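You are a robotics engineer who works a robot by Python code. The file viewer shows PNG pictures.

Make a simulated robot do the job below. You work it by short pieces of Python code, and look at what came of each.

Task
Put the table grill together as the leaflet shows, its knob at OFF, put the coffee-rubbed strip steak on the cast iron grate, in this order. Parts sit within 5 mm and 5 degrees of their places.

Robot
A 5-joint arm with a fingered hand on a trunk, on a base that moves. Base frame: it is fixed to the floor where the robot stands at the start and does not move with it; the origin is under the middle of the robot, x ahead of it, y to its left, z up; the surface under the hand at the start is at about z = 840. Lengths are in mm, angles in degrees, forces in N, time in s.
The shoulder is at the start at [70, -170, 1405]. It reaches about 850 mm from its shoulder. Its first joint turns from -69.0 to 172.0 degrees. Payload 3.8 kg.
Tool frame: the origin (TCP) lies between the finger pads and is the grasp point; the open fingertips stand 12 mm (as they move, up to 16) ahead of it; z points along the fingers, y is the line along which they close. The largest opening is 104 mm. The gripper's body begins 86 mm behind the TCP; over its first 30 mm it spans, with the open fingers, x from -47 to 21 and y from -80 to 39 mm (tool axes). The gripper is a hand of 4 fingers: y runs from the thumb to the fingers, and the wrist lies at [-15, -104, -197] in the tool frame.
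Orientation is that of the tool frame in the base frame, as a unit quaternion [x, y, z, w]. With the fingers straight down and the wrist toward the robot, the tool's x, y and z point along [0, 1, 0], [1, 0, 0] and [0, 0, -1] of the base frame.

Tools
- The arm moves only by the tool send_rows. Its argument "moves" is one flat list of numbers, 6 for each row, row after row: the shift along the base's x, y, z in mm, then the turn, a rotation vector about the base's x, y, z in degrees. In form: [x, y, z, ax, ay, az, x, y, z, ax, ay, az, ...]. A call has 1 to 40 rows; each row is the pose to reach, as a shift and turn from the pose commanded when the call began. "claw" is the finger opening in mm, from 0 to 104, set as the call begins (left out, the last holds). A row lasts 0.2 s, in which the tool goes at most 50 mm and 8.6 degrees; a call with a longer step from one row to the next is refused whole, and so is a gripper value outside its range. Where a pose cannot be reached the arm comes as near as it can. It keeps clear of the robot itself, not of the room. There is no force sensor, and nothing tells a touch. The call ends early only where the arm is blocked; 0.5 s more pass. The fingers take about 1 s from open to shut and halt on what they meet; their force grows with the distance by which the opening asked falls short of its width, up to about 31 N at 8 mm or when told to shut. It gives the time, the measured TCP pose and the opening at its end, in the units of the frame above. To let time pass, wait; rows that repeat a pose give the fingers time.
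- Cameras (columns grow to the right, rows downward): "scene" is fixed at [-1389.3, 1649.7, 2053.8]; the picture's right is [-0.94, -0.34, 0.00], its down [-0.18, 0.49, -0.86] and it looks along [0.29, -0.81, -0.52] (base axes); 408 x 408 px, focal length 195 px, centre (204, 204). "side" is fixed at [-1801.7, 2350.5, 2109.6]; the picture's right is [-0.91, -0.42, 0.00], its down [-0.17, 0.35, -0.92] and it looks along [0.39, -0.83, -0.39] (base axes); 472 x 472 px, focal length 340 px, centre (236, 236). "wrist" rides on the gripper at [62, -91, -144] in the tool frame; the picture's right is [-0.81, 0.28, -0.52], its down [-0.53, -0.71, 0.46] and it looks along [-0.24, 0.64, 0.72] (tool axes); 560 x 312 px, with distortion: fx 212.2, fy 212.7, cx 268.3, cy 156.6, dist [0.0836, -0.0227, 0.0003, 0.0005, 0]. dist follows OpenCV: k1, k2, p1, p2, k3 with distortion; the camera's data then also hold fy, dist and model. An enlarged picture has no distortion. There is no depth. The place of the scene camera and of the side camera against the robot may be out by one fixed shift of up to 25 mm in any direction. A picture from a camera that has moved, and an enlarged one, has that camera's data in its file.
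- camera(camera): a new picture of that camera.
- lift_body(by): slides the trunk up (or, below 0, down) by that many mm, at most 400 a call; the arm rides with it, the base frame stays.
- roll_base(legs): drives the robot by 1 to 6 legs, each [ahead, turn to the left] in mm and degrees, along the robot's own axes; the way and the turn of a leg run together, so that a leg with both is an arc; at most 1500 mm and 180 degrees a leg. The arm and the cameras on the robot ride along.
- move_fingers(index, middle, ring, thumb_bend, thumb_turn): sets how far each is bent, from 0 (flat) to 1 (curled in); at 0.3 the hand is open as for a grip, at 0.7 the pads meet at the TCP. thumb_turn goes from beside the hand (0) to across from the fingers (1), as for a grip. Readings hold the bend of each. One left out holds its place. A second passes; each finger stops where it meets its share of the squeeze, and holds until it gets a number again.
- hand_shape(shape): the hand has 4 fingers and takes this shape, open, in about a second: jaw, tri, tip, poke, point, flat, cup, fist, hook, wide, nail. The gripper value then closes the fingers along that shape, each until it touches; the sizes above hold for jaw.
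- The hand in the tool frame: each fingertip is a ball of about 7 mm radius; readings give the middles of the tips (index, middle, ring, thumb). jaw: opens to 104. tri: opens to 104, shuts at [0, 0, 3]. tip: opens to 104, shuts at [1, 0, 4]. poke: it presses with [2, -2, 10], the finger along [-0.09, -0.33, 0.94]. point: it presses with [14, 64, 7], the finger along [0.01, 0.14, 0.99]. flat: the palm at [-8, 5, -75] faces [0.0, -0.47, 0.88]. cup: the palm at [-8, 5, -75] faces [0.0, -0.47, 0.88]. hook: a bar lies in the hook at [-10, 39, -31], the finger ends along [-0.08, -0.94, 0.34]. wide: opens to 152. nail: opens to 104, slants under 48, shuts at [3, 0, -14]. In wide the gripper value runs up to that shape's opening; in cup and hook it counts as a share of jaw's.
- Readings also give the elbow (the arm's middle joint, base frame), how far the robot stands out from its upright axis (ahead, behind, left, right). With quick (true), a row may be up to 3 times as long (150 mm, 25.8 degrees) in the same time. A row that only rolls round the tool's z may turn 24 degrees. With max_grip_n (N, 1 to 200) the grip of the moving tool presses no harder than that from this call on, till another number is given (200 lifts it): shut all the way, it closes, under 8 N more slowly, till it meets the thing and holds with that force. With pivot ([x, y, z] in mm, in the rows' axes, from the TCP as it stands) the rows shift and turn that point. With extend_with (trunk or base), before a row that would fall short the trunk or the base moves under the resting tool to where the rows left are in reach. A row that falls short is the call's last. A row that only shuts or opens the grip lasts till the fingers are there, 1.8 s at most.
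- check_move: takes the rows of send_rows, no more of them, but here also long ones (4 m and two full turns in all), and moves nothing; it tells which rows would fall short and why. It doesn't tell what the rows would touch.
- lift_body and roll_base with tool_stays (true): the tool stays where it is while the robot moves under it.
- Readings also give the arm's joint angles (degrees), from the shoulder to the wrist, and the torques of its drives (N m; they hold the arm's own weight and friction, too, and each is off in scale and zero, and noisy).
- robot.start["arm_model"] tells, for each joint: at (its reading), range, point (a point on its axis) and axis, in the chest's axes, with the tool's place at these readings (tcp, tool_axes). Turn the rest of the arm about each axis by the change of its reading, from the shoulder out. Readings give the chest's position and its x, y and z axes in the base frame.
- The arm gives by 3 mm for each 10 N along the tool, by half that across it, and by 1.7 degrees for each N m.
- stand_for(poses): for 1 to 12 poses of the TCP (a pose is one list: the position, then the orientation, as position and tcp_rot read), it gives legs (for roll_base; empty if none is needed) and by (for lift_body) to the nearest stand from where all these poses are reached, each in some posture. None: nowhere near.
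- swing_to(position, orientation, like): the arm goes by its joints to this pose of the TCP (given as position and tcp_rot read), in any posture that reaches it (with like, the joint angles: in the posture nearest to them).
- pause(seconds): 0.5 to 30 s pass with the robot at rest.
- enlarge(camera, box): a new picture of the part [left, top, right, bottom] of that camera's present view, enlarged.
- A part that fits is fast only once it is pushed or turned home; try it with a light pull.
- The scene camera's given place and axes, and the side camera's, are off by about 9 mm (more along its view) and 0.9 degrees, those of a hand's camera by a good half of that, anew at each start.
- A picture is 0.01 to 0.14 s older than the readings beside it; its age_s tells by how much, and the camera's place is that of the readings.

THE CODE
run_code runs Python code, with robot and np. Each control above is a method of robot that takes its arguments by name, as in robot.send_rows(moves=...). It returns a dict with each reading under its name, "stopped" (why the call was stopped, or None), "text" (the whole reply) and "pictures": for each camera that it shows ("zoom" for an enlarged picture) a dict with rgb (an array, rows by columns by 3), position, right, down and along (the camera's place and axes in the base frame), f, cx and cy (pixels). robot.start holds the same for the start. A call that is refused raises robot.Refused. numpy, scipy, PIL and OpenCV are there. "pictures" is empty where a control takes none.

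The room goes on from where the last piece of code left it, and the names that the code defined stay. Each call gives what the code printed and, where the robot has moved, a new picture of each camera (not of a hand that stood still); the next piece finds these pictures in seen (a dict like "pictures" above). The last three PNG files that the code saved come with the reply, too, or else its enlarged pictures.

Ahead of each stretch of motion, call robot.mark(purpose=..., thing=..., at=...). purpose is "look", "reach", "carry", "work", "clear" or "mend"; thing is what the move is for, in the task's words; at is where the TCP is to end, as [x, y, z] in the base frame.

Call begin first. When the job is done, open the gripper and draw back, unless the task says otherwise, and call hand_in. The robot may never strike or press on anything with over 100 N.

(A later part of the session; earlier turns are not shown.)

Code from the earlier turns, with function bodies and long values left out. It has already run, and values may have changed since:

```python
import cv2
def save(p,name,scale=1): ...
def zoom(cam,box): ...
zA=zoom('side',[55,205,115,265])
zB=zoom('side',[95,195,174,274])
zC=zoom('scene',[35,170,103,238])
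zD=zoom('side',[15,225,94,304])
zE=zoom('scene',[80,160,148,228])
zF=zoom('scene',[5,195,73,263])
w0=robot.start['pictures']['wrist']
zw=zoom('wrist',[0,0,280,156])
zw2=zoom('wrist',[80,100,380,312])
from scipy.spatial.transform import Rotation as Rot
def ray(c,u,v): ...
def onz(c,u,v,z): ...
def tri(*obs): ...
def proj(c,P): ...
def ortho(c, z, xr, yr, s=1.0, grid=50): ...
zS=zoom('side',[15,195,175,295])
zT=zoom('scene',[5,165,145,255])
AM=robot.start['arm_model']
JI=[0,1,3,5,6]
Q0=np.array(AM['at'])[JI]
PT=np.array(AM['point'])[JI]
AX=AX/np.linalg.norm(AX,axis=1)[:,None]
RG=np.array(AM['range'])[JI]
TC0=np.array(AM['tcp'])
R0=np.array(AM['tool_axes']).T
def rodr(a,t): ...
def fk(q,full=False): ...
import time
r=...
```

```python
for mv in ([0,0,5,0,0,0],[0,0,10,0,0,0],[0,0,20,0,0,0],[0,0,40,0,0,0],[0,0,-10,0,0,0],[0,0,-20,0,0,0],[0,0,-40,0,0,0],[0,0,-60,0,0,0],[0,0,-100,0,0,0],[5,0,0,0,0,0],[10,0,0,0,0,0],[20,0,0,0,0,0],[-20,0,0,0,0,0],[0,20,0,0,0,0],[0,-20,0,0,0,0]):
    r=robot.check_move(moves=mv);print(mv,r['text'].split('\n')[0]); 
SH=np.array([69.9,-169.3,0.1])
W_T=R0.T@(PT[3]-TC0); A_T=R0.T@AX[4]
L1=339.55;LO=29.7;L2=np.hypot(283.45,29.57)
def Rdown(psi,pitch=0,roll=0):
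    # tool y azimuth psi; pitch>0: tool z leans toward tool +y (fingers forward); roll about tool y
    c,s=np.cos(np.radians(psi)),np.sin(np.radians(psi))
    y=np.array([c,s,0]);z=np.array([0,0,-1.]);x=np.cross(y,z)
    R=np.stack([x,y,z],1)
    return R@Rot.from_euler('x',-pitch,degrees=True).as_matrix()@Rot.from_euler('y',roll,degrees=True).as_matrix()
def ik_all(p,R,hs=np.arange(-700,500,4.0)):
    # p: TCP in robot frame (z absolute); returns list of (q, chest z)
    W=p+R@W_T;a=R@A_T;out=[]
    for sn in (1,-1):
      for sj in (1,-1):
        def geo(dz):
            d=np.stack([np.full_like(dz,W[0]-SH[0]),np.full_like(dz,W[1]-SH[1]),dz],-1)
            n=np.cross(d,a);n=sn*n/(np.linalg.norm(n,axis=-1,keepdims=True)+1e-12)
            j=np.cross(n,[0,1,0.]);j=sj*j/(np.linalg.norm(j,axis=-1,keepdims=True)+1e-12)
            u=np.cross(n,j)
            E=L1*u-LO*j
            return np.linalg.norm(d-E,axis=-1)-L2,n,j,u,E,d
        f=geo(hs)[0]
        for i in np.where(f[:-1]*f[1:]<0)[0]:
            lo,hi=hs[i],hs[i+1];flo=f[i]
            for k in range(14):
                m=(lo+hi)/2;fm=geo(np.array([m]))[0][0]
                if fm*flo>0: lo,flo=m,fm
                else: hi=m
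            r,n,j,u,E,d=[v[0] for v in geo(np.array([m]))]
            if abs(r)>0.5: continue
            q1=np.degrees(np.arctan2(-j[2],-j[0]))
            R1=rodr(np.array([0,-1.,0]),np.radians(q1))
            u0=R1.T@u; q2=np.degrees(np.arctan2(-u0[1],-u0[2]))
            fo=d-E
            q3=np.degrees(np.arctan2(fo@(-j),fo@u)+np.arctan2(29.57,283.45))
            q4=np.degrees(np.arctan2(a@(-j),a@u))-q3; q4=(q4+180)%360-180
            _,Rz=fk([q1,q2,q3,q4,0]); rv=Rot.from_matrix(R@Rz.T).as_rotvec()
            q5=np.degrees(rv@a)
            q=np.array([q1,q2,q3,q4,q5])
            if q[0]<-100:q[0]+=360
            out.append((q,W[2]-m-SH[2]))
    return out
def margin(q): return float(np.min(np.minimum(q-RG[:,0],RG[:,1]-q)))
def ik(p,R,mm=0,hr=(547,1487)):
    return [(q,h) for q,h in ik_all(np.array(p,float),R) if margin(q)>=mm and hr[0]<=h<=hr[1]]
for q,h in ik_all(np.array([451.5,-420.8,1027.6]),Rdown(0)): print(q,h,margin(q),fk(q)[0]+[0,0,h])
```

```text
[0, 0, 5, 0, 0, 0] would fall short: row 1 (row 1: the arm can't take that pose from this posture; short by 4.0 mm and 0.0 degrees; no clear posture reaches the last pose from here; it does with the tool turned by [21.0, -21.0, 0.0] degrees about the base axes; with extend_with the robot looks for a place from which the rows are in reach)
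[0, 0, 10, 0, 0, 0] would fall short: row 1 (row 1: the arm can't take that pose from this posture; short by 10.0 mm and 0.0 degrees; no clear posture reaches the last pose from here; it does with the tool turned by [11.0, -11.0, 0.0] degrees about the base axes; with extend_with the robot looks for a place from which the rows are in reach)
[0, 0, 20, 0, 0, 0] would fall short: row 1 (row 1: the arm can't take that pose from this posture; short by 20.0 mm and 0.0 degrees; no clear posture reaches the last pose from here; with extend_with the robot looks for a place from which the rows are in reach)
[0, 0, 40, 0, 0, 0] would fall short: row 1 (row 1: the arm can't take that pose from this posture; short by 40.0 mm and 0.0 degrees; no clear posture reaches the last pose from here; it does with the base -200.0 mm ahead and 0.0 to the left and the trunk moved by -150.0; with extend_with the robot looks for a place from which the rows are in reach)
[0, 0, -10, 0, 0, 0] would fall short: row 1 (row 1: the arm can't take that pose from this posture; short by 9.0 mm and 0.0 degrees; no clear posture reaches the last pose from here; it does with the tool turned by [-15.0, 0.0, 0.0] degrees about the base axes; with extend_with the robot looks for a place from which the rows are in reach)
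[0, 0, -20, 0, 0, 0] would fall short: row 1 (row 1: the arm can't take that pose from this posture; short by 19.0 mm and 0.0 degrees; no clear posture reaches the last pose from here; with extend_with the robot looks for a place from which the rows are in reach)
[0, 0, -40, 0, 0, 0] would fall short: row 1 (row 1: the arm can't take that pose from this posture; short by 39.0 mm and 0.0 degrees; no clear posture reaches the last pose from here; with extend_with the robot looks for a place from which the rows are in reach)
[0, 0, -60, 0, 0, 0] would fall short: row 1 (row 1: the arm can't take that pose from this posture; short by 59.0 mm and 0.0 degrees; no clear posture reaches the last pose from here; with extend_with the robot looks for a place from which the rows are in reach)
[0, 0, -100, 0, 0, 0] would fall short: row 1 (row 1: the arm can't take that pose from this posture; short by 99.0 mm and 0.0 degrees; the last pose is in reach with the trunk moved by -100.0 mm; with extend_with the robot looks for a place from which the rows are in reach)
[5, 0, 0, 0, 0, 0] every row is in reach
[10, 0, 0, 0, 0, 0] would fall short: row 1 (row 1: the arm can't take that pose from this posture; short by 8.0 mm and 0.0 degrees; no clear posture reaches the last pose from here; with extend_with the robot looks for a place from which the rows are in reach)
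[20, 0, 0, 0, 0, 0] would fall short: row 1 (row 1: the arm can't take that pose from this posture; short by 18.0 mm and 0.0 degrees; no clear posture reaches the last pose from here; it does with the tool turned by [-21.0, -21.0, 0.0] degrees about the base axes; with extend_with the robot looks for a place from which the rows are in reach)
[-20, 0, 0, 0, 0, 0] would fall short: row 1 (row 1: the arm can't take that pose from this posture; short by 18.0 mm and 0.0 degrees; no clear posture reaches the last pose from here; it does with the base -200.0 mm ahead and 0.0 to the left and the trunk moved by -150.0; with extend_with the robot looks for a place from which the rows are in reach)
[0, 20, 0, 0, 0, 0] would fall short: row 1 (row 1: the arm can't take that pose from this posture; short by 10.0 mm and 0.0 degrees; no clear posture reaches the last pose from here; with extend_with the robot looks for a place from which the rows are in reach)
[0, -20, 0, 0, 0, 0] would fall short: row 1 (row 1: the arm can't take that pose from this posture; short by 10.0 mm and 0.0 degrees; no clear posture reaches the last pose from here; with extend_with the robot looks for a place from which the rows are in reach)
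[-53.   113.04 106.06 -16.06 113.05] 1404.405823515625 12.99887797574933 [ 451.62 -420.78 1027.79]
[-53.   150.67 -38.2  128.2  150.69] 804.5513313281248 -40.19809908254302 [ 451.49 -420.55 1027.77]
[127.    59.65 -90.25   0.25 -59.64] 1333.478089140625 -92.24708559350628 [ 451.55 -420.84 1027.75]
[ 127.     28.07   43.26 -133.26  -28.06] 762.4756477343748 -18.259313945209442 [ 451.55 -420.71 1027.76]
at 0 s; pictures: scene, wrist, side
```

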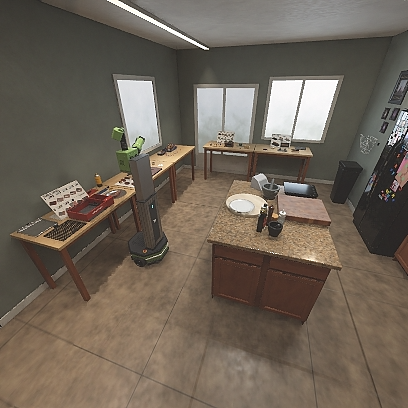

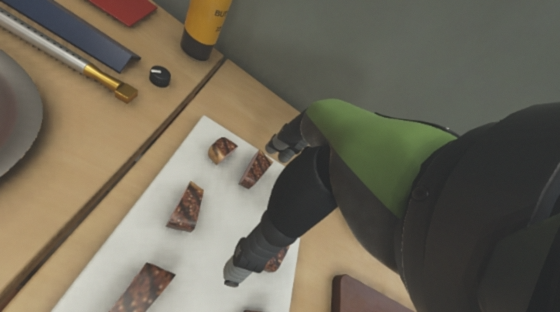

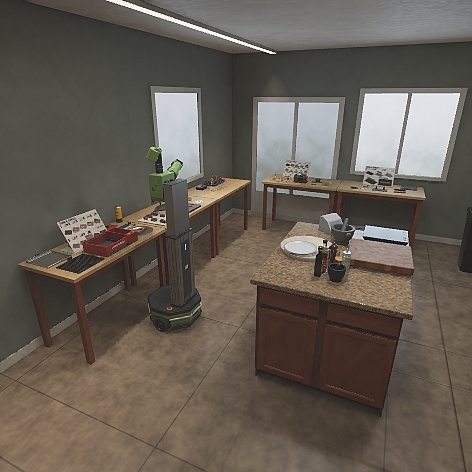

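```python
def ik_fast(p,R,hs=np.arange(-640,320,6.0)):
    W=np.asarray(p,float)+R@W_T;a=R@A_T;out=[]
    def geo(dz,sn,sj):
        d=np.stack([np.full_like(dz,W[0]-SH[0]),np.full_like(dz,W[1]-SH[1]),dz],-1)
        n=np.stack([d[:,1]*a[2]-d[:,2]*a[1],d[:,2]*a[0]-d[:,0]*a[2],d[:,0]*a[1]-d[:,1]*a[0]],-1)
        n=sn*n/(np.sqrt((n*n).sum(1))[:,None]+1e-12)
        j=np.stack([-n[:,2],0*dz,n[:,0]],-1);j=sj*j/(np.sqrt((j*j).sum(1))[:,None]+1e-12)
        u=np.stack([n[:,1]*j[:,2],n[:,2]*j[:,0]-n[:,0]*j[:,2],-n[:,1]*j[:,0]],-1)
        E=L1*u-LO*j
        return np.sqrt(((d-E)**2).sum(1))-L2,n,j,u,E,d
    for sn in (1,-1):
      for sj in (1,-1):
        f=geo(hs,sn,sj)[0]
        for i in np.where(f[:-1]*f[1:]<0)[0]:
            h2=np.linspace(hs[i],hs[i+1],13);f2=geo(h2,sn,sj)[0];k=np.where(f2[:-1]*f2[1:]<=0)[0][0]
            m=h2[k]+(h2[k+1]-h2[k])*f2[k]/(f2[k]-f2[k+1])
            r,n,j,u,E,d=[v[0] for v in geo(np.array([m]),sn,sj)]
            if abs(r)>0.5: continue
            q1=np.degrees(np.arctan2(-j[2],-j[0]))
            c,s=np.cos(np.radians(q1)),np.sin(np.radians(q1))
            q2=np.degrees(np.arctan2(-u[1],u[0]*s-u[2]*c))
            fo=d-E
            q3=np.degrees(np.arctan2(fo@(-j),fo@u)+np.arctan2(29.57,283.45))
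            q4=np.degrees(np.arctan2(a@(-j),a@u))-q3; q4=(q4+180)%360-180
            xt=R[:,0]; q5=np.degrees(np.arctan2(np.cross(-n,xt)@a,(-n)@xt))
            q=np.array([q1,q2,q3,q4,q5])
            if q[0]<-100:q[0]+=360
            out.append((q,W[2]-m-SH[2]))
    return out
print(ik_fast([451.5,-420.8,1027.6],Rdown(0)))
def ik(p,R,mm=0,hr=(547,1487)):
    return [(q,h) for q,h in ik_fast(np.array(p,float),R) if margin(q)>=mm and hr[0]<=h<=hr[1]]
try:
    import matplotlib; matplotlib.use('Agg'); import matplotlib.pyplot as plt; print('mpl ok')
except Exception as e: print(e)
def reachmap(Rf,z=870,step=25):
    xs=np.arange(850,-300,-step);ys=np.arange(500,-950,-step)
    H=np.full((len(xs),len(ys)),np.nan)
    for i,x in enumerate(xs):
        for j,y in enumerate(ys):
            s=ik([x,y,z],Rf,3,(600,1600))
            if s: H[i,j]=max(h for q,h in s)
    return xs,ys,H
def drawmap(xs,ys,H,title,k=5):
    im=cv2.applyColorMap(np.clip((np.nan_to_num(H)-800)/800*255,0,255).astype(np.uint8),cv2.COLORMAP_JET)[...,::-1].copy()
    im[np.isnan(H)]=255
    im=cv2.resize(im,None,fx=k,fy=k,interpolation=cv2.INTER_NEAREST);st=xs[0]-xs[1]
    for x in range(-200,900,200):
        r=int((xs[0]-x)/st*k+k/2);cv2.line(im,(0,r),(im.shape[1],r),(120,120,120),1);cv2.putText(im,str(x),(0,r),0,0.33,(0,0,0),1)
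    for y in range(-800,600,200):
        r=int((ys[0]-y)/st*k+k/2);cv2.line(im,(r,0),(r,im.shape[0]),(120,120,120),1);cv2.putText(im,str(y),(r,im.shape[0]-3),0,0.33,(0,0,0),1)
    cv2.circle(im,(int(ys[0]/st*k+k/2),int(xs[0]/st*k+k/2)),int(280/st*k),(0,0,0),1)
    cv2.putText(im,title,(30,14),0,0.5,(0,0,0),1);cv2.rectangle(im,(0,0),(im.shape[1]-1,im.shape[0]-1),(0,0,0),1)
    return im
t=time.time()
ims=[drawmap(*reachmap(Rdown(ps)),'psi %d'%ps) for ps in range(-180,180,30)]
print(time.time()-t)
save(np.vstack([np.hstack(ims[i*4:i*4+4]) for i in range(3)]),'a.png')
```

```text
[(array([-53.  , 113.04, 106.06, -16.06, 113.04]), np.float64(1404.4057956293095)), (array([127.  ,  59.65, -90.25,   0.25, -59.65]), np.float64(1333.47796573471))]
No module named 'matplotlib'
37.119990825653076
at 0 s; pictures: a.png
```

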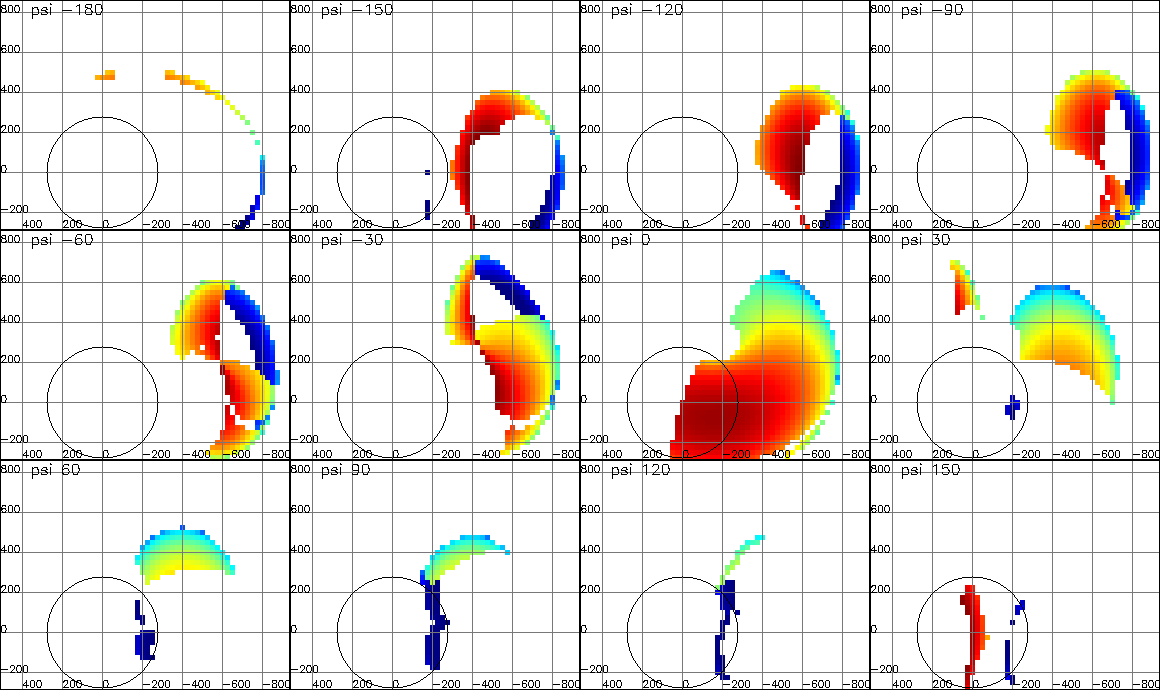

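```python
zG=zoom('side',[130,260,220,350]); save(zG,'a.png',2)
zH=zoom('scene',[100,115,180,195]); save(zH,'b.png',2.3)
s0=robot.start['pictures']['side'];c0=robot.start['pictures']['scene']
zI=zoom('scene',[0,150,258,408])
save(ortho(zI,0,(-1300,1000),(-900,1500),0.4,200),'c.png')
for uv in [(250,281),(412,317),(299,222)]: print('island top',onz(s0,*uv,900))
for uv in [(256,375),(381,415)]: print('island foot',onz(s0,*uv,0))
for uv in [(90,362),(48,345),(164,287),(128,289)]: print('leg',onz(s0,*uv,0))
```

```text
island top [-1018.16   450.07   900.  ]
island top [-2033.51   427.01   900.  ]
island top [-1012.23  -830.34   900.  ]
island foot [-1058.43   383.88     0.  ]
island foot [-1999.51   351.41     0.  ]
leg [269.75 847.55   0.  ]
leg [778.26 853.58   0.  ]
leg [ 424.81 -409.03    0.  ]
leg [ 776.96 -195.42    0.  ]
at 0 s; pictures: a.png, b.png, c.png
```

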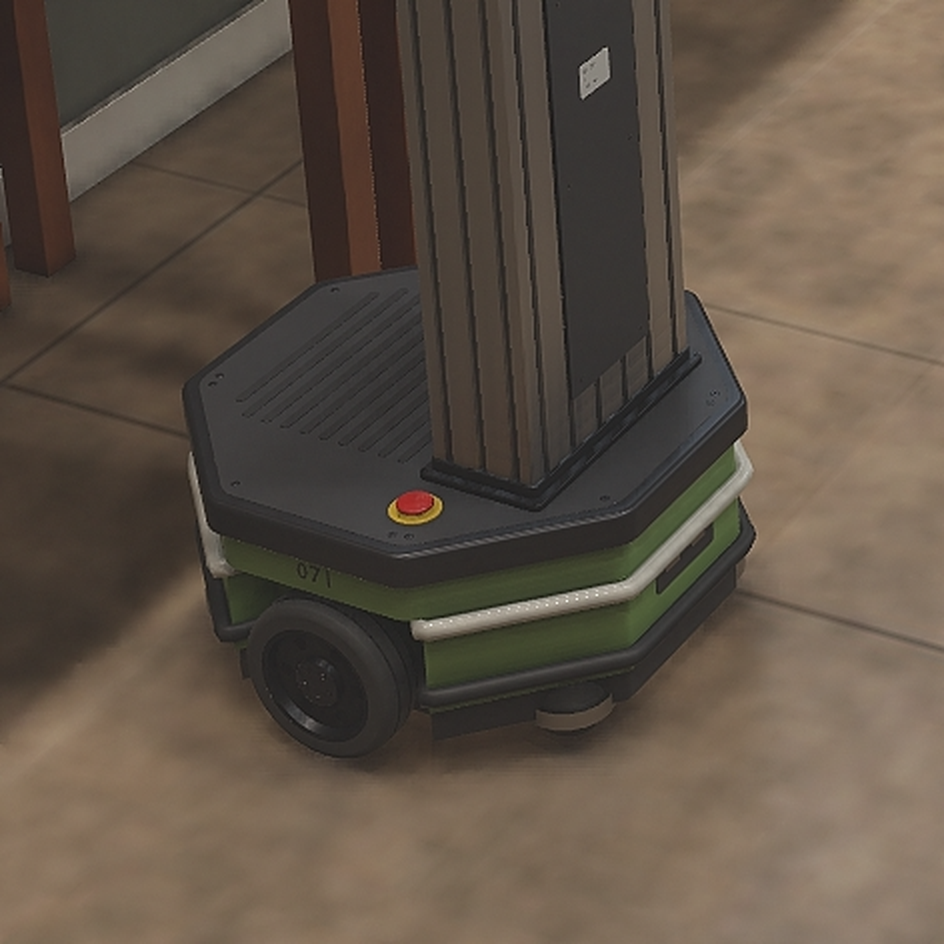

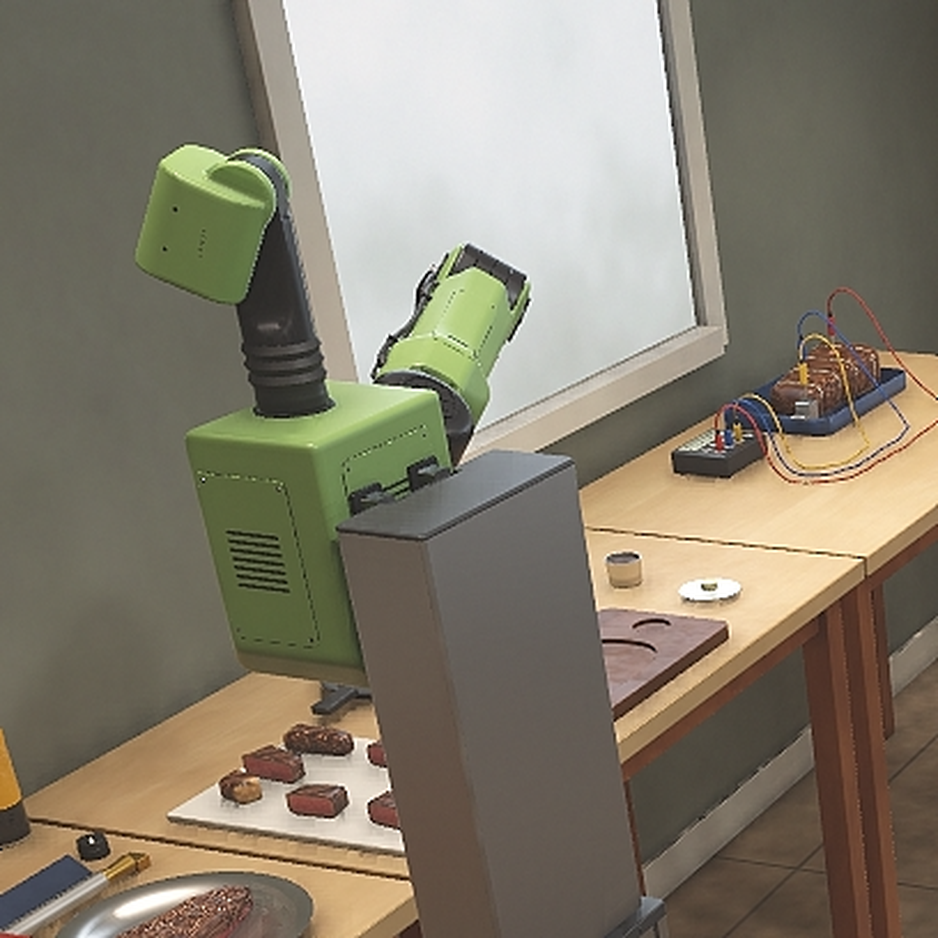

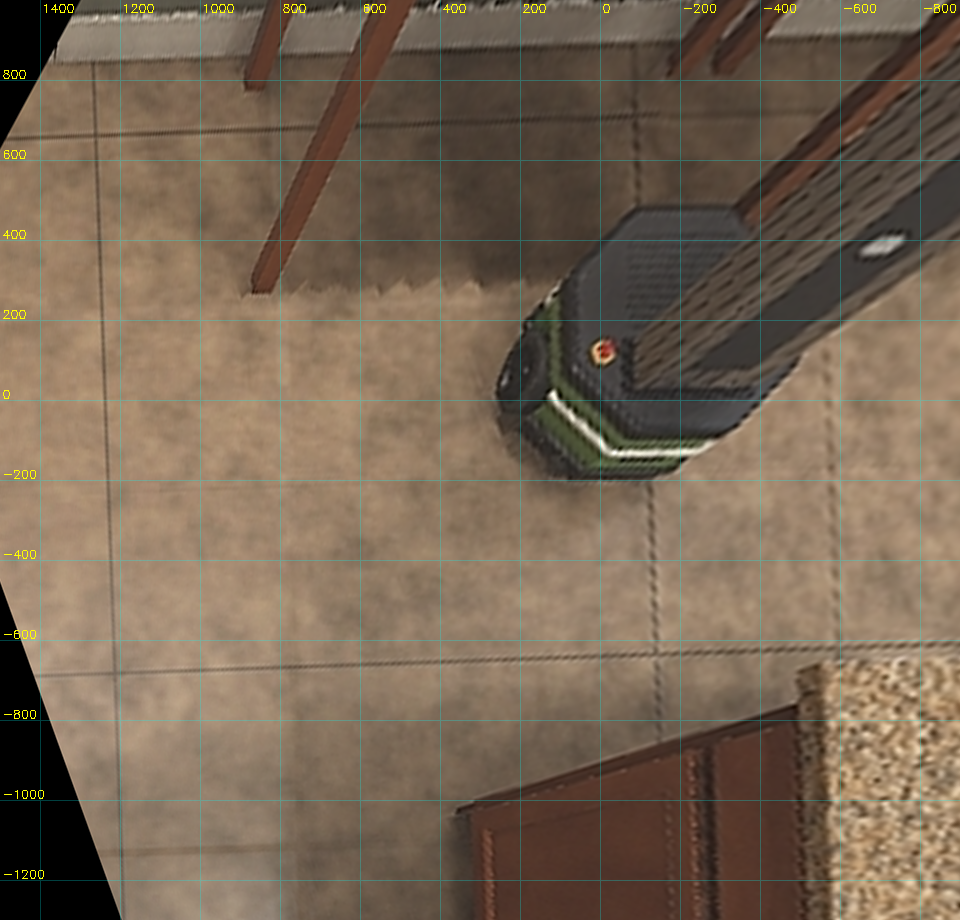

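```python
LAST=robot.start
def upd(r):
    global LAST
    if 'joint angles' in r: LAST=r
    return r
def qnow(): return np.array(LAST['joint angles'])[JI]
def Rz(d): return Rot.from_euler('z',d,degrees=True).as_matrix()
def chestT(r=None):
    r=r or LAST
    A=np.array(r['chest axes']).T;U,_,Vt=np.linalg.svd(A);return np.array(r['chest position'],float),U@Vt
def tcpT(r=None):
    r=r or LAST
    return np.array(r['position'],float),Rot.from_quat(r['tcp_rot']).as_matrix()
def wfk(q,st):  # st=(x,y,heading,h)
    p,R=fk(q);B=Rz(st[2]);return B@p+[st[0],st[1],st[3]],B@R
def stnow():
    b=LAST['robot x, y, heading'];c,A=chestT();return np.array([c[0],c[1],np.degrees(np.arctan2(A[1,0],A[0,0])),c[2]])
p_,R_=tcpT()
CAM_P=R_.T@(w0['position']-p_);CAM_R=R_.T@np.stack([w0['right'],w0['down'],w0['along']],1)
print(CAM_P,CAM_R.T)
def camat(p,R):
    M=R@CAM_R
    return dict(position=p+R@CAM_P,right=M[:,0],down=M[:,1],along=M[:,2],f=212.2,fy=212.7,cx=268.3,cy=156.6,dist=w0['dist'])
def box_edges(x,y,z):
    V=np.array([[a,b,c] for a in x for b in y for c in z],float)
    return [(V[i],V[j]) for i in range(8) for j in range(i) if (V[i]!=V[j]).sum()==1]
ENV=box_edges((250,850),(-275,925),(839,840))+box_edges((285,535),(110,505),(840,945))+box_edges((270,520),(545,825),(840,850))+box_edges((560,830),(630,860),(840,855))+box_edges((830,855),(722,768),(850,865))
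ENV+=[(np.array(a,float),np.array(b,float)) for a,b in [((580,590,840),(580,170,840)),((580,170,840),(730,170,1090)),((730,170,1090),(730,590,1090)),((730,590,1090),(580,590,840))]]
handmask=np.zeros((312,560),np.uint8);cv2.fillPoly(handmask,[np.array([[222,285],[228,255],[262,220],[272,175],[264,148],[305,105],[330,97],[450,130],[560,100],[560,312],[412,312],[398,275],[340,208],[290,245],[238,287]])],1)
def preview(c,E=None):
    im=np.full((312,560,3),255,np.uint8)
    for a,b in (E or ENV):
        uv=proj(c,np.linspace(a,b,30))
        for i in range(29):
            if np.abs(uv[i:i+2]).max()<1500: cv2.line(im,tuple(int(v) for v in uv[i]),tuple(int(v) for v in uv[i+1]),(200,0,0),1)
    im[handmask>0]//=2
    cv2.rectangle(im,(0,0),(559,311),(0,0,0),1)
    return im
for ps in (-55,-70):
  for pit in (0,15,30):
    for xy in [(350,-400),(450,-400),(400,-450)]:
        print(ps,pit,xy,[(q.round(0),round(h)) for q,h in ik([*xy,1080],Rdown(ps,pit),0,(0,2000))])
```

```text
[  62.5  -92.3 -142.6] [[-0.81  0.28 -0.52]
 [-0.53 -0.71  0.46]
 [-0.24  0.64  0.73]]
-55 0 (350, -400) [(array([-21.,  39., 115., -77.,  75.]), 1566)]
-55 0 (450, -400) [(array([ -1.,  32., 106., -85.,  61.]), 1528)]
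-55 0 (400, -450) [(array([-10.,  34.,  91., -63.,  67.]), 1627)]
-55 15 (350, -400) [(array([ -23.,   59.,  142., -101.,   89.]), 1397)]
-55 15 (450, -400) []
-55 15 (400, -450) [(array([-18.,  55., 125., -87.,  83.]), 1437)]
-55 30 (350, -400) []
-55 30 (450, -400) []
-55 30 (400, -450) [(array([ -18.,   75.,  141., -102.,   95.]), 1306)]
-70 0 (350, -400) [(array([-16.,  38., 120., -96.,  84.]), 1523)]
-70 0 (450, -400) [(array([  11.,   34.,  116., -113.,   68.]), 1418)]
-70 0 (400, -450) [(array([ -7.,  36., 101., -83.,  78.]), 1568)]
-70 15 (350, -400) []
-70 15 (450, -400) []
-70 15 (400, -450) [(array([  -2.,   51.,  129., -112.,   79.]), 1371)]
-70 30 (350, -400) []
-70 30 (450, -400) []
-70 30 (400, -450) []
at 0 s; pictures: none, as the robot has not moved
```

```python
def fkN(Q):
    Q=np.atleast_2d(Q);N=len(Q);R=np.tile(np.eye(3),(N,1,1));t=np.zeros((N,3));pts=[]
    for i in range(5):
        pts.append(R@PT[i]+t)
        Ri=Rot.from_rotvec(np.radians(Q[:,i]-Q0[i])[:,None]*AX[i]).as_matrix();ti=PT[i]-Ri@PT[i]
        t=np.einsum('nij,nj->ni',R,ti)+t;R=R@Ri
    return R@TC0+t,R@R0,np.stack(pts,1)
rng=np.random.default_rng(0)
QS=rng.uniform(RG[:,0]+5,RG[:,1]-5,(600000,5));PS,RS,JS=fkN(QS)
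CPS=PS+RS@CAM_P;CRS=RS@CAM_R
dclear=cv2.distanceTransform(np.pad(1-handmask,1).astype(np.uint8),cv2.DIST_L2,3)[1:-1,1:-1]
def vis(st,pts,idx=slice(None)):
    B=Rz(st[2]);P=(np.array(pts,float)-[st[0],st[1],st[3]])@B
    D=np.einsum('nki,nij->nkj',P[None]-CPS[idx][:,None],CRS[idx])
    z=np.maximum(D[...,2],1e-3);x=D[...,0]/z;y=D[...,1]/z;s=1+0.07*np.minimum(x*x+y*y,2)
    u=212*x*s+268;v=212*y*s+157;ok=(u>=0)&(u<559)&(v>=0)&(v<311)
    return np.where(ok,dclear[np.clip(v,0,311).astype(int),np.clip(u,0,559).astype(int)],0)
grill=[[x,y,945] for x in (285,535) for y in (110,505)]+[[285,505,840],[285,110,840]]
leaf=[[580,590,840],[730,170,1090],[730,590,1090],[580,170,840]]
tray=[[x,y,850] for x in (560,850) for y in (630,860)]+[[270,545,850],[270,825,850]]
H=1480
stA=(-130,100,68,H);stB=(20,470,68,H)
sc=np.minimum(vis(stA,grill+leaf),8).sum(1)+np.minimum(vis(stB,tray),8).sum(1)
ok=(PS[:,2]+H>1040)&(PS[:,1]<-250)&(CPS[:,2]+H<1400)
sc=sc*ok-0.05*np.abs(QS-Q0).max(1)
for i in np.argsort(-sc)[:12]:
    print(QS[i].round(0),round(sc[i],1),wfk(QS[i],stA)[0],camat(*wfk(QS[i],stA))['position'],wfk(QS[i],stA)[1][:,2])
ii=np.argsort(-sc)[:3]
save(np.vstack([np.hstack([preview(camat(*wfk(QS[i],s))) for s in (stA,stB)]) for i in ii]),'a.png')
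```

```text
[-52. 100.  27.  98.  10.] 122.0 [ 614.52  154.28 1260.16] [ 647.84    2.37 1352.75] [ 0.24  0.48 -0.84]
[-55.  64.  16.  85.  93.] 114.9 [ 484.64 -137.42 1083.4 ] [ 437.48 -205.57 1244.3 ] [-0.37  0.22 -0.9 ]
[-54.  64.   9.  88. 157.] 113.5 [ 506.41 -127.11 1128.63] [ 515.16 -192.64 1297.12] [-0.45  0.71 -0.55]
[-57.  47.  15. 102. 156.] 112.8 [ 330.67 -162.12 1088.6 ] [ 382.17 -273.44 1221.71] [-0.52  0.84 -0.17]
[-56.  91.  15. 109. -53.] 112.2 [ 603.73   72.66 1268.16] [ 688.49  -71.58 1337.22] [ 0.17  0.88 -0.44]
[-54.  88.  31. 100. -45.] 112.1 [ 571.35  108.8  1206.53] [ 658.95  -41.83 1255.47] [ 0.14  0.88 -0.45]
[-51.  40.  13. 102. 153.] 111.1 [ 295.36 -145.95 1050.9 ] [ 334.11 -272.87 1173.98] [-0.45  0.89 -0.1 ]
[ 134.  133.   16. -108.  -48.] 110.3 [ 360.54 -234.22 1096.79] [ 341.98 -308.45 1260.82] [-0.38  0.71 -0.59]
[ 147.  135.   16. -108.  -47.] 110.0 [ 380.28 -149.47 1054.26] [ 351.72 -258.63 1195.79] [-0.34  0.84 -0.43]
[-57.  97.  15. 105. -26.] 109.9 [ 631.88   93.26 1278.7 ] [ 686.61  -53.71 1369.05] [ 0.31  0.68 -0.67]
[-52.  91.  31.  97.  -8.] 109.7 [ 587.92  119.53 1207.81] [ 635.78  -41.09 1276.16] [ 0.23  0.64 -0.73]
[ -57.   36.   26.  108. -102.] 109.2 [ 282.94 -133.37 1044.08] [ 315.71 -311.25 1037.4 ] [0.46 0.88 0.07]
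at 0 s; pictures: a.png
```

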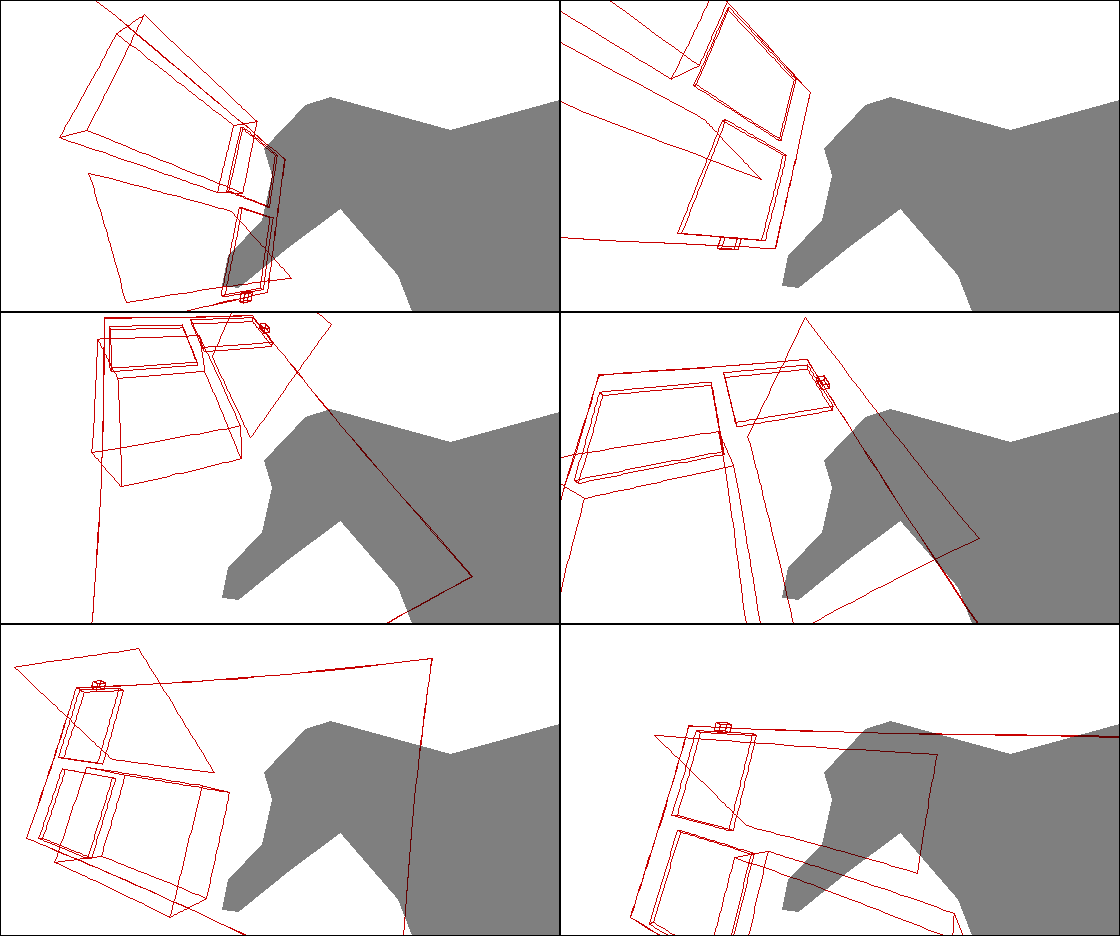

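```python
sts=[(-130,-70,60,1480),(-130,-70,70,1480),(-130+0.342*250,-70+0.94*250,70,1480),(-130+0.342*450,-70+0.94*450,70,1480),(-130+0.342*600,-70+0.94*600,70,1480),(-130+0.342*660,-70+0.94*660,50,1480)]
ims=[preview(camat(*wfk(Q0,s))) for s in sts]
for s in sts: print(s,wfk(Q0,s)[0],camat(*wfk(Q0,s))['position'])
save(np.vstack([np.hstack(ims[i:i+2]) for i in (0,2,4)]),'a.png')
print(tri((zA,30/2,280/2),(zC,78/2.3,363/2.3)),tri((zA,632/2,63/2),(zC,568/2.3,141/2.3)),tri((zA,318/2,772/2),(zC,368/2.3,696/2.3)))
print(tri((zA,430/2,594/2),(zC,433/2.3,566/2.3)),tri((zA,808/2,663/2),(zC,712/2.3,612/2.3)),tri((zA,828/2,830/2),(zC,748/2.3,716/2.3)))
```

```text
(-130, -70, 60, 1480) [ 460.17  110.61 1103.3 ] [ 359.86   61.93 1245.87]
(-130, -70, 70, 1480) [ 419.84  210.35 1103.3 ] [ 329.51  144.98 1245.87]
(-44.5, 165.0, 70, 1480) [ 505.34  445.35 1103.3 ] [ 415.01  379.98 1245.87]
(23.900000000000006, 353.0, 70, 1480) [ 573.74  633.35 1103.3 ] [ 483.41  567.98 1245.87]
(75.20000000000002, 494.0, 70, 1480) [ 625.04  774.35 1103.3 ] [ 534.71  708.98 1245.87]
(95.72000000000003, 550.4, 50, 1480) [ 708.29  625.78 1103.3 ] [ 601.04  595.26 1245.87]
(array([ 557.84,  672.71, 1168.44]), [15.5, 15.5]) (array([ 512.36,  322.74, 1186.48]), [18.8, 18.8]) (array([459.02, 646.6 , 901.5 ]), [16.5, 16.5])
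(array([413.11, 596.02, 991.48]), [16.9, 16.9]) (array([197.  , 558.57, 978.42]), [18.0, 18.0]) (array([220.57, 543.52, 871.88]), [18.9, 18.9])
at 0 s; pictures: a.png
```

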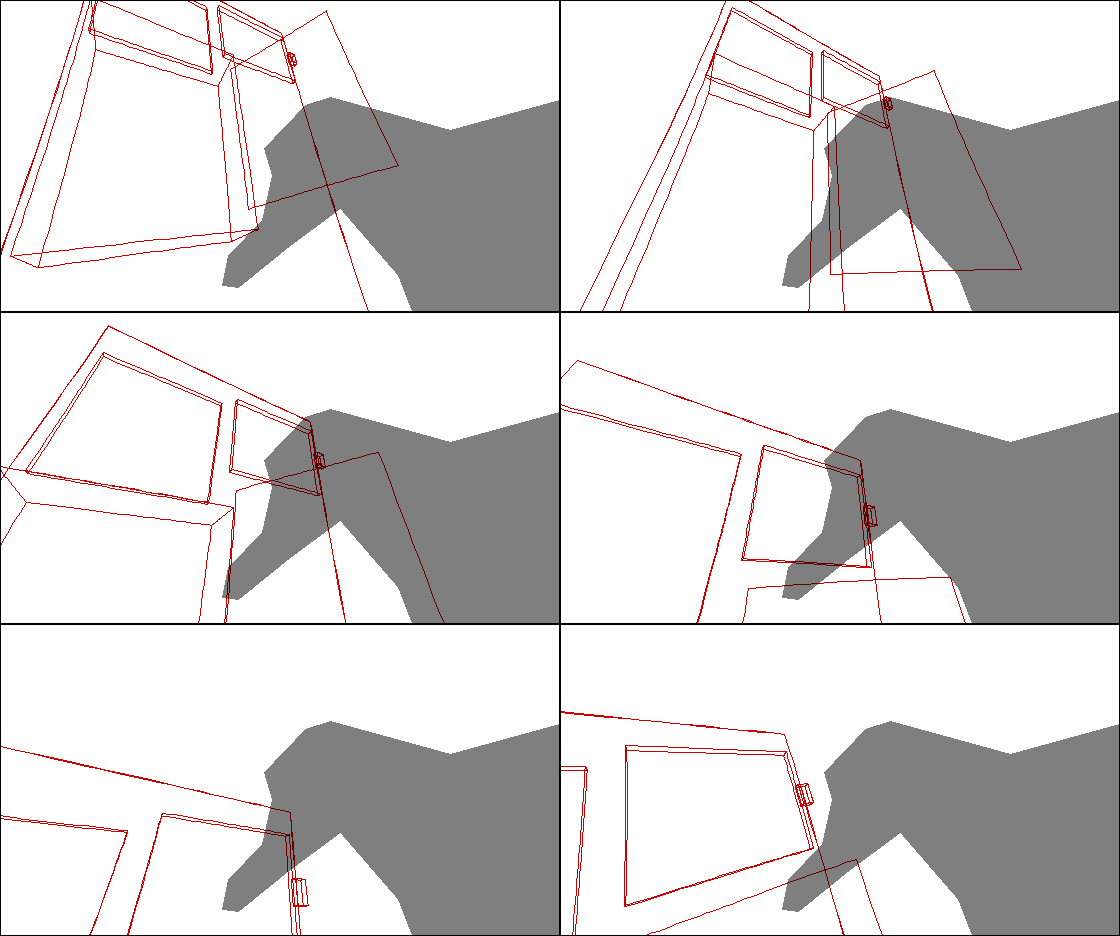

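```python
VIEWS={}
def snap(name,boxes=()):
    c=robot.camera(camera='wrist')['pictures']['wrist'];c['tcp']=tcpT();c['st']=stnow();VIEWS[name]=c;return c
def wz(name,box):
    c=zoom('wrist',box);c['tcp']=tcpT();c['st']=stnow();VIEWS[name]=c;return c
def show(r):
    print({k:r.get(k) for k in ['stopped','time_s','position','width','joint angles','robot x, y, heading','chest position','joint torques']})
zw['tcp']=tcpT();w0['tcp']=tcpT();VIEWS['w0']=w0;VIEWS['zw']=zw
robot.mark(purpose='reach',thing='drip tray',at=[845,745,870])
r=upd(robot.lift_body(by=75));show(r)
r=upd(robot.roll_base(legs=[[-150,42]]));show(r);print(r['text'])
c=snap('v1');save(c,'a.png',2)
```

```text
{'stopped': None, 'time_s': 1.4, 'position': [451.5, -421.5, 1102.6], 'width': 103.5, 'joint angles': [-53.1, 112.9, 0.0, 106.0, 0.0, -16.0, 112.9], 'robot x, y, heading': [0.6, -0.4, -0.1], 'chest position': [0.4, -0.3, 1480.0], 'joint torques': [9.63, 6.58, 1.47, -0.72, -0.14, -0.42, 0.05]}
{'stopped': None, 'time_s': 4.2, 'position': [482.6, -70.3, 1103.0], 'width': 103.5, 'joint angles': [-53.0, 113.0, 0.0, 106.1, 0.0, -16.0, 113.0], 'robot x, y, heading': [-131.3, -49.1, 41.2], 'chest position': [-135.3, -51.0, 1480.7], 'joint torques': [10.1, 5.61, 1.44, -0.63, -0.14, -0.4, -0.01]}
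time_s: 4.2
position: [482.6, -70.3, 1103.0]
tcp_rot: [0.414, 0.91, -0.001, 0.001]
width: 103.5
shape: jaw
bend: [0.3, 0.3, 0.3, 0.3, 0.97]
fingertips: [[6.4, 57.6, 2.5], [-11.4, 58.7, 4.4], [-28.0, 58.5, -0.3], [0.0, -59.3, 1.7]]
joint angles: [-53.0, 113.0, 0.0, 106.1, 0.0, -16.0, 113.0]
joint torques: [10.1, 5.61, 1.44, -0.63, -0.14, -0.4, -0.01]
elbow: [330.1, -285.7, 1536.6]
trunk travel left (down, up): [-933.0, 7.0]
robot x, y, heading: [-131.3, -49.1, 41.2]
stands out: [527.0, 272.0, 309.0, 554.0]
chest position: [-135.3, -51.0, 1480.7]
chest axes: [[0.754, 0.6569, 0.0003], [-0.6569, 0.754, 0.0001], [-0.0002, -0.0003, 1.0]]
at 4 s; pictures: scene, wrist, side, a.png
```

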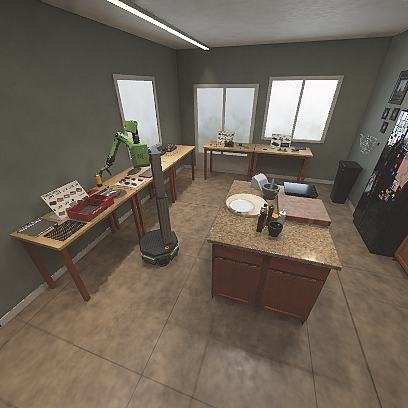

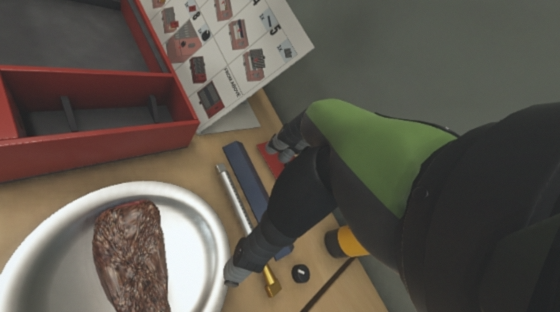

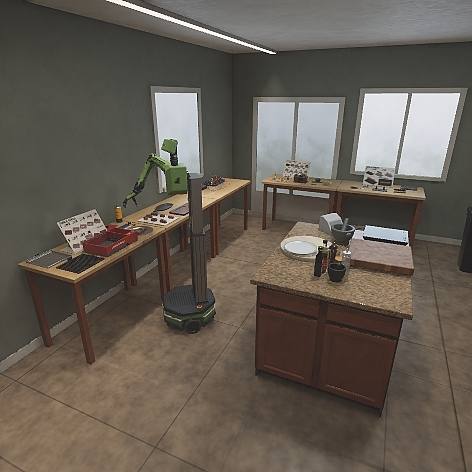

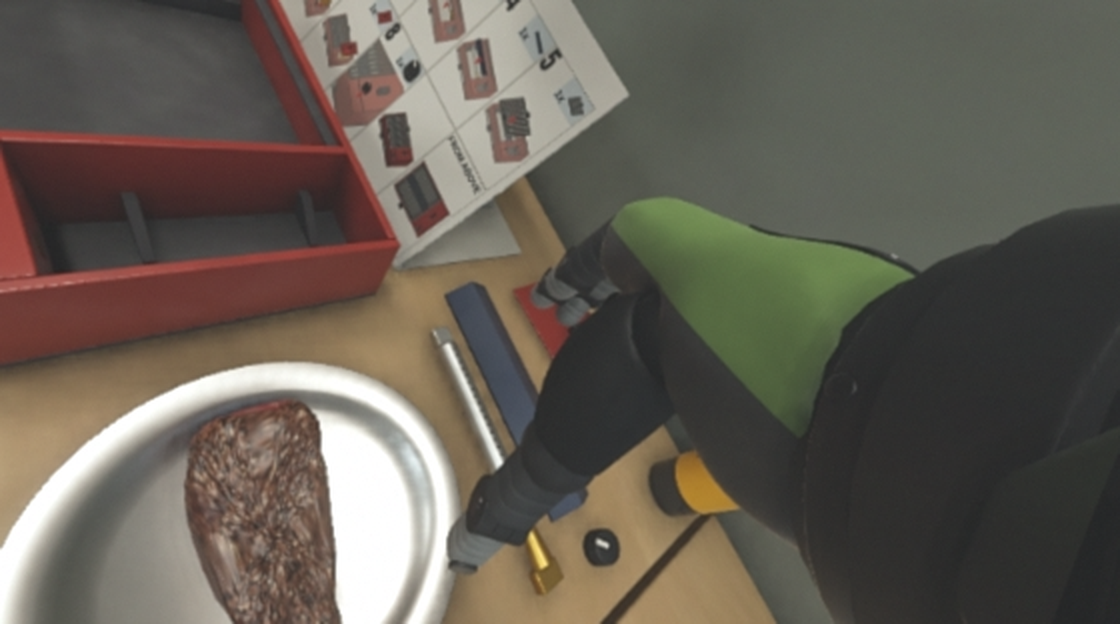

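```python
def tiles(name,w=140):
    # sharp tiles of the whole wrist view, kept for later measuring
    out=[];h=int(w*312/560)
    for y in range(0,312-h+1,(312-h)//4):
        for x in range(0,421,105):
            if handmask[y:y+h,x:x+w].mean()>0.9: continue
            out.append(zoom('wrist',[x,y,x+w,y+h]))
    VIEWS[name]['tiles']=out;return out
def sample(view,P):
    # colours of world points P(...,3) from the sharp tiles
    out=np.zeros(P.shape[:-1]+(3,),np.float32);best=np.full(P.shape[:-1],-1.0)
    for t in [view]+view.get('tiles',[]):
        uv=proj(t,P).astype(np.float32);Hh,Ww=t['rgb'].shape[:2]
        m=np.minimum(np.minimum(uv[...,0],Ww-1-uv[...,0]),np.minimum(uv[...,1],Hh-1-uv[...,1]))
        if t is view: m=np.where(m>0,0.001,-2)
        else: m=np.where(m>1,m,-2)
        k=m>best
        if k.any():
            im=cv2.remap(t['rgb'],uv[...,0]-PXO,uv[...,1]-PXO,cv2.INTER_CUBIC);out[k]=im[k];best[k]=m[k]
    return out.astype(np.uint8)
PXO=0.5
def plane(view,o,ex,ey,w,h,s):
    a,b=np.meshgrid((np.arange(int(w*s))+.5)/s,(np.arange(int(h*s))+.5)/s)
    return sample(view,np.array(o,float)+a[...,None]*np.array(ex,float)+b[...,None]*np.array(ey,float))
t=time.time();T=tiles('v1');print(len(T),time.time()-t)
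v1=VIEWS['v1']
A=tri((v1,401/2,262/2),(v1,401/2,262/2)) if False else None
pb=onz(v1,394/2,268/2,840);print('leaflet bottom right',pb)
p,d=ray(v1,627/2,93/2);pt=p+d*(pb[1]-p[1])/d[1];print('top right',pt)
e=(pb-pt)/np.linalg.norm(pb-pt)
save(plane(v1,pt+[0,420,0],[0,-1,0],e,430,310,3),'a.png')
save(wz('v1a',[150,30,260,125]),'b.png',2)
save(wz('v1b',[190,130,330,310]),'c.png',2)
```

```text
21 10.460628032684326
leaflet bottom right [571.8  143.34 840.  ]
top right [ 716.23  143.34 1097.23]
at 4 s; pictures: a.png, b.png, c.png
```

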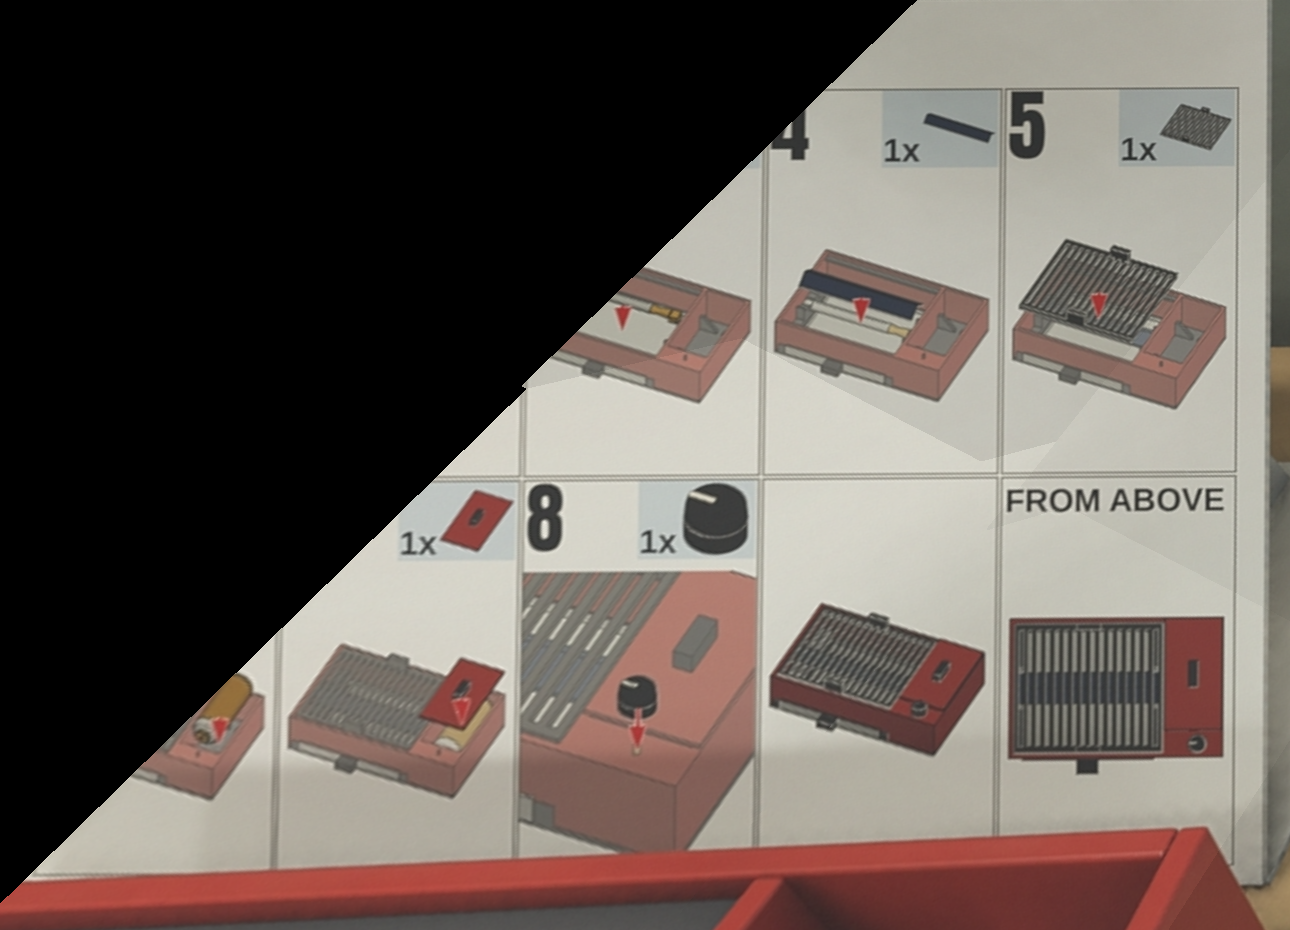

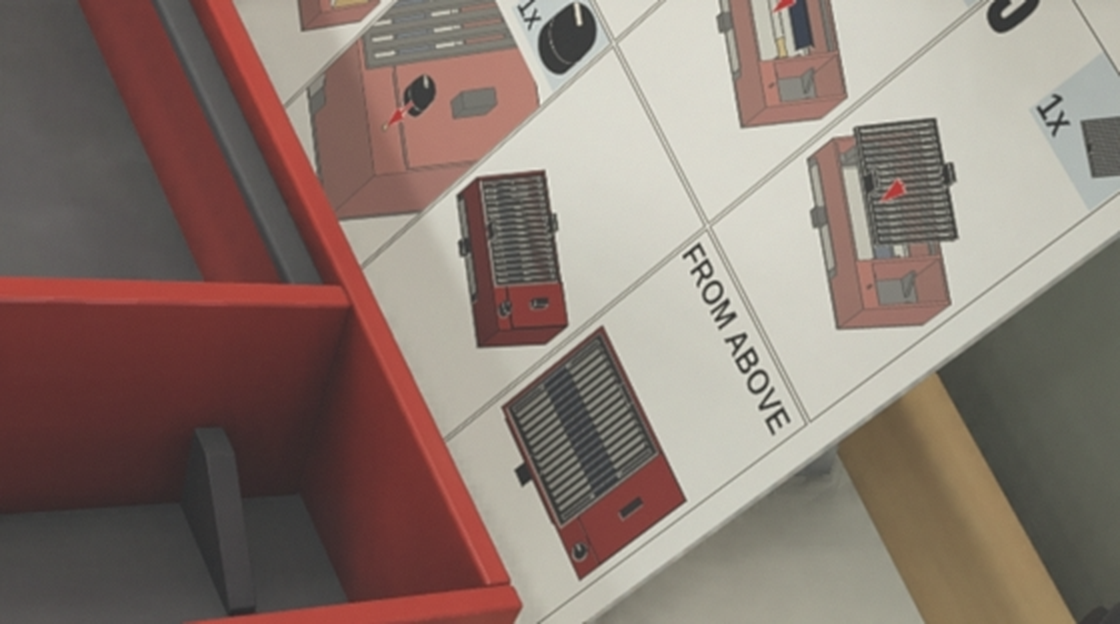

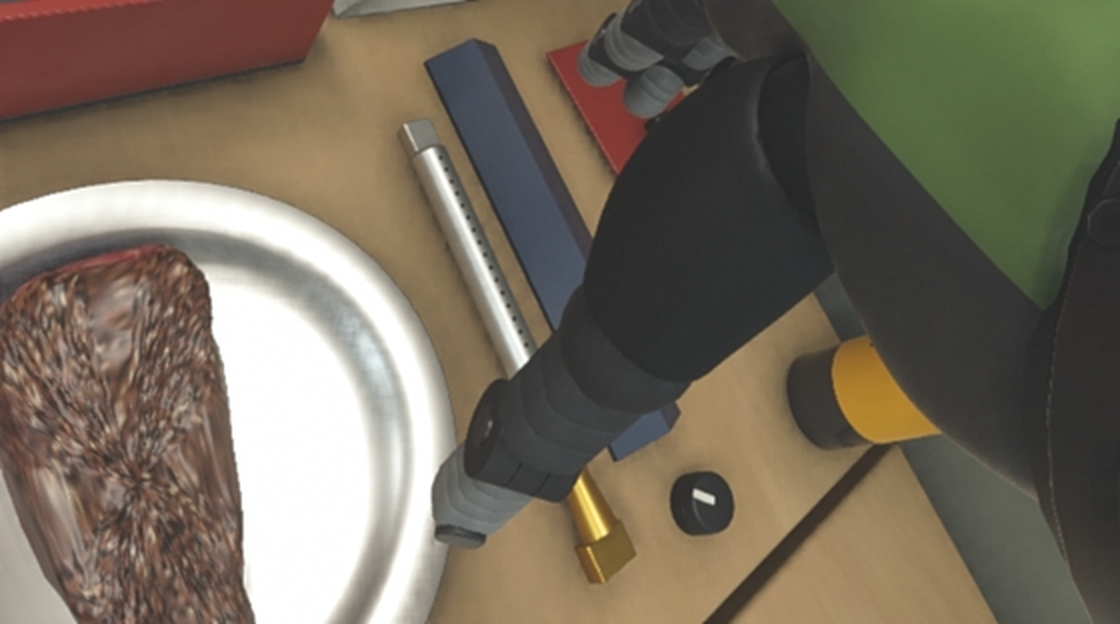

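```python
r=upd(robot.roll_base(legs=[[40,25]]));show(r)
c=snap('v2');tiles('v2');save(c,'a.png',2)
def top(view,z,xr,yr,s=3.0,grid=20):
    im=np.ascontiguousarray(plane(view,[xr[1],yr[1],z],[0,-1,0],[-1,0,0],yr[1]-yr[0],xr[1]-xr[0],s))
    if grid:
        ov=im.copy();tx=[]
        for x in np.arange(np.ceil(xr[0]/grid)*grid,xr[1],grid):
            r=int(round((xr[1]-x)*s));cv2.line(ov,(0,r),(im.shape[1],r),(0,255,255),1);tx.append((str(int(x)),(2,r-2)))
        for y in np.arange(np.ceil(yr[0]/grid)*grid,yr[1],grid):
            r=int(round((yr[1]-y)*s));cv2.line(ov,(r,0),(r,im.shape[0]),(0,255,255),1);tx.append((str(int(y)),(r+2,12)))
        im=cv2.addWeighted(im,0.82,ov,0.18,0)
        for t,p in tx: cv2.putText(im,t,p,0,0.4,(255,255,0),1)
    return im
save(top(c,940,(250,560),(80,530),3),'b.png')
```

```text
{'stopped': None, 'time_s': 6.3, 'position': [457.4, 229.3, 1103.5], 'width': 103.6, 'joint angles': [-53.0, 113.1, 0.0, 106.1, 0.0, -16.1, 113.1], 'robot x, y, heading': [-110.2, -20.8, 66.3], 'chest position': [-111.7, -17.6, 1481.6], 'joint torques': [10.03, 5.91, 1.45, -0.43, -0.13, -0.45, 0.04]}
at 6 s; pictures: scene, wrist, side, a.png, b.png
```

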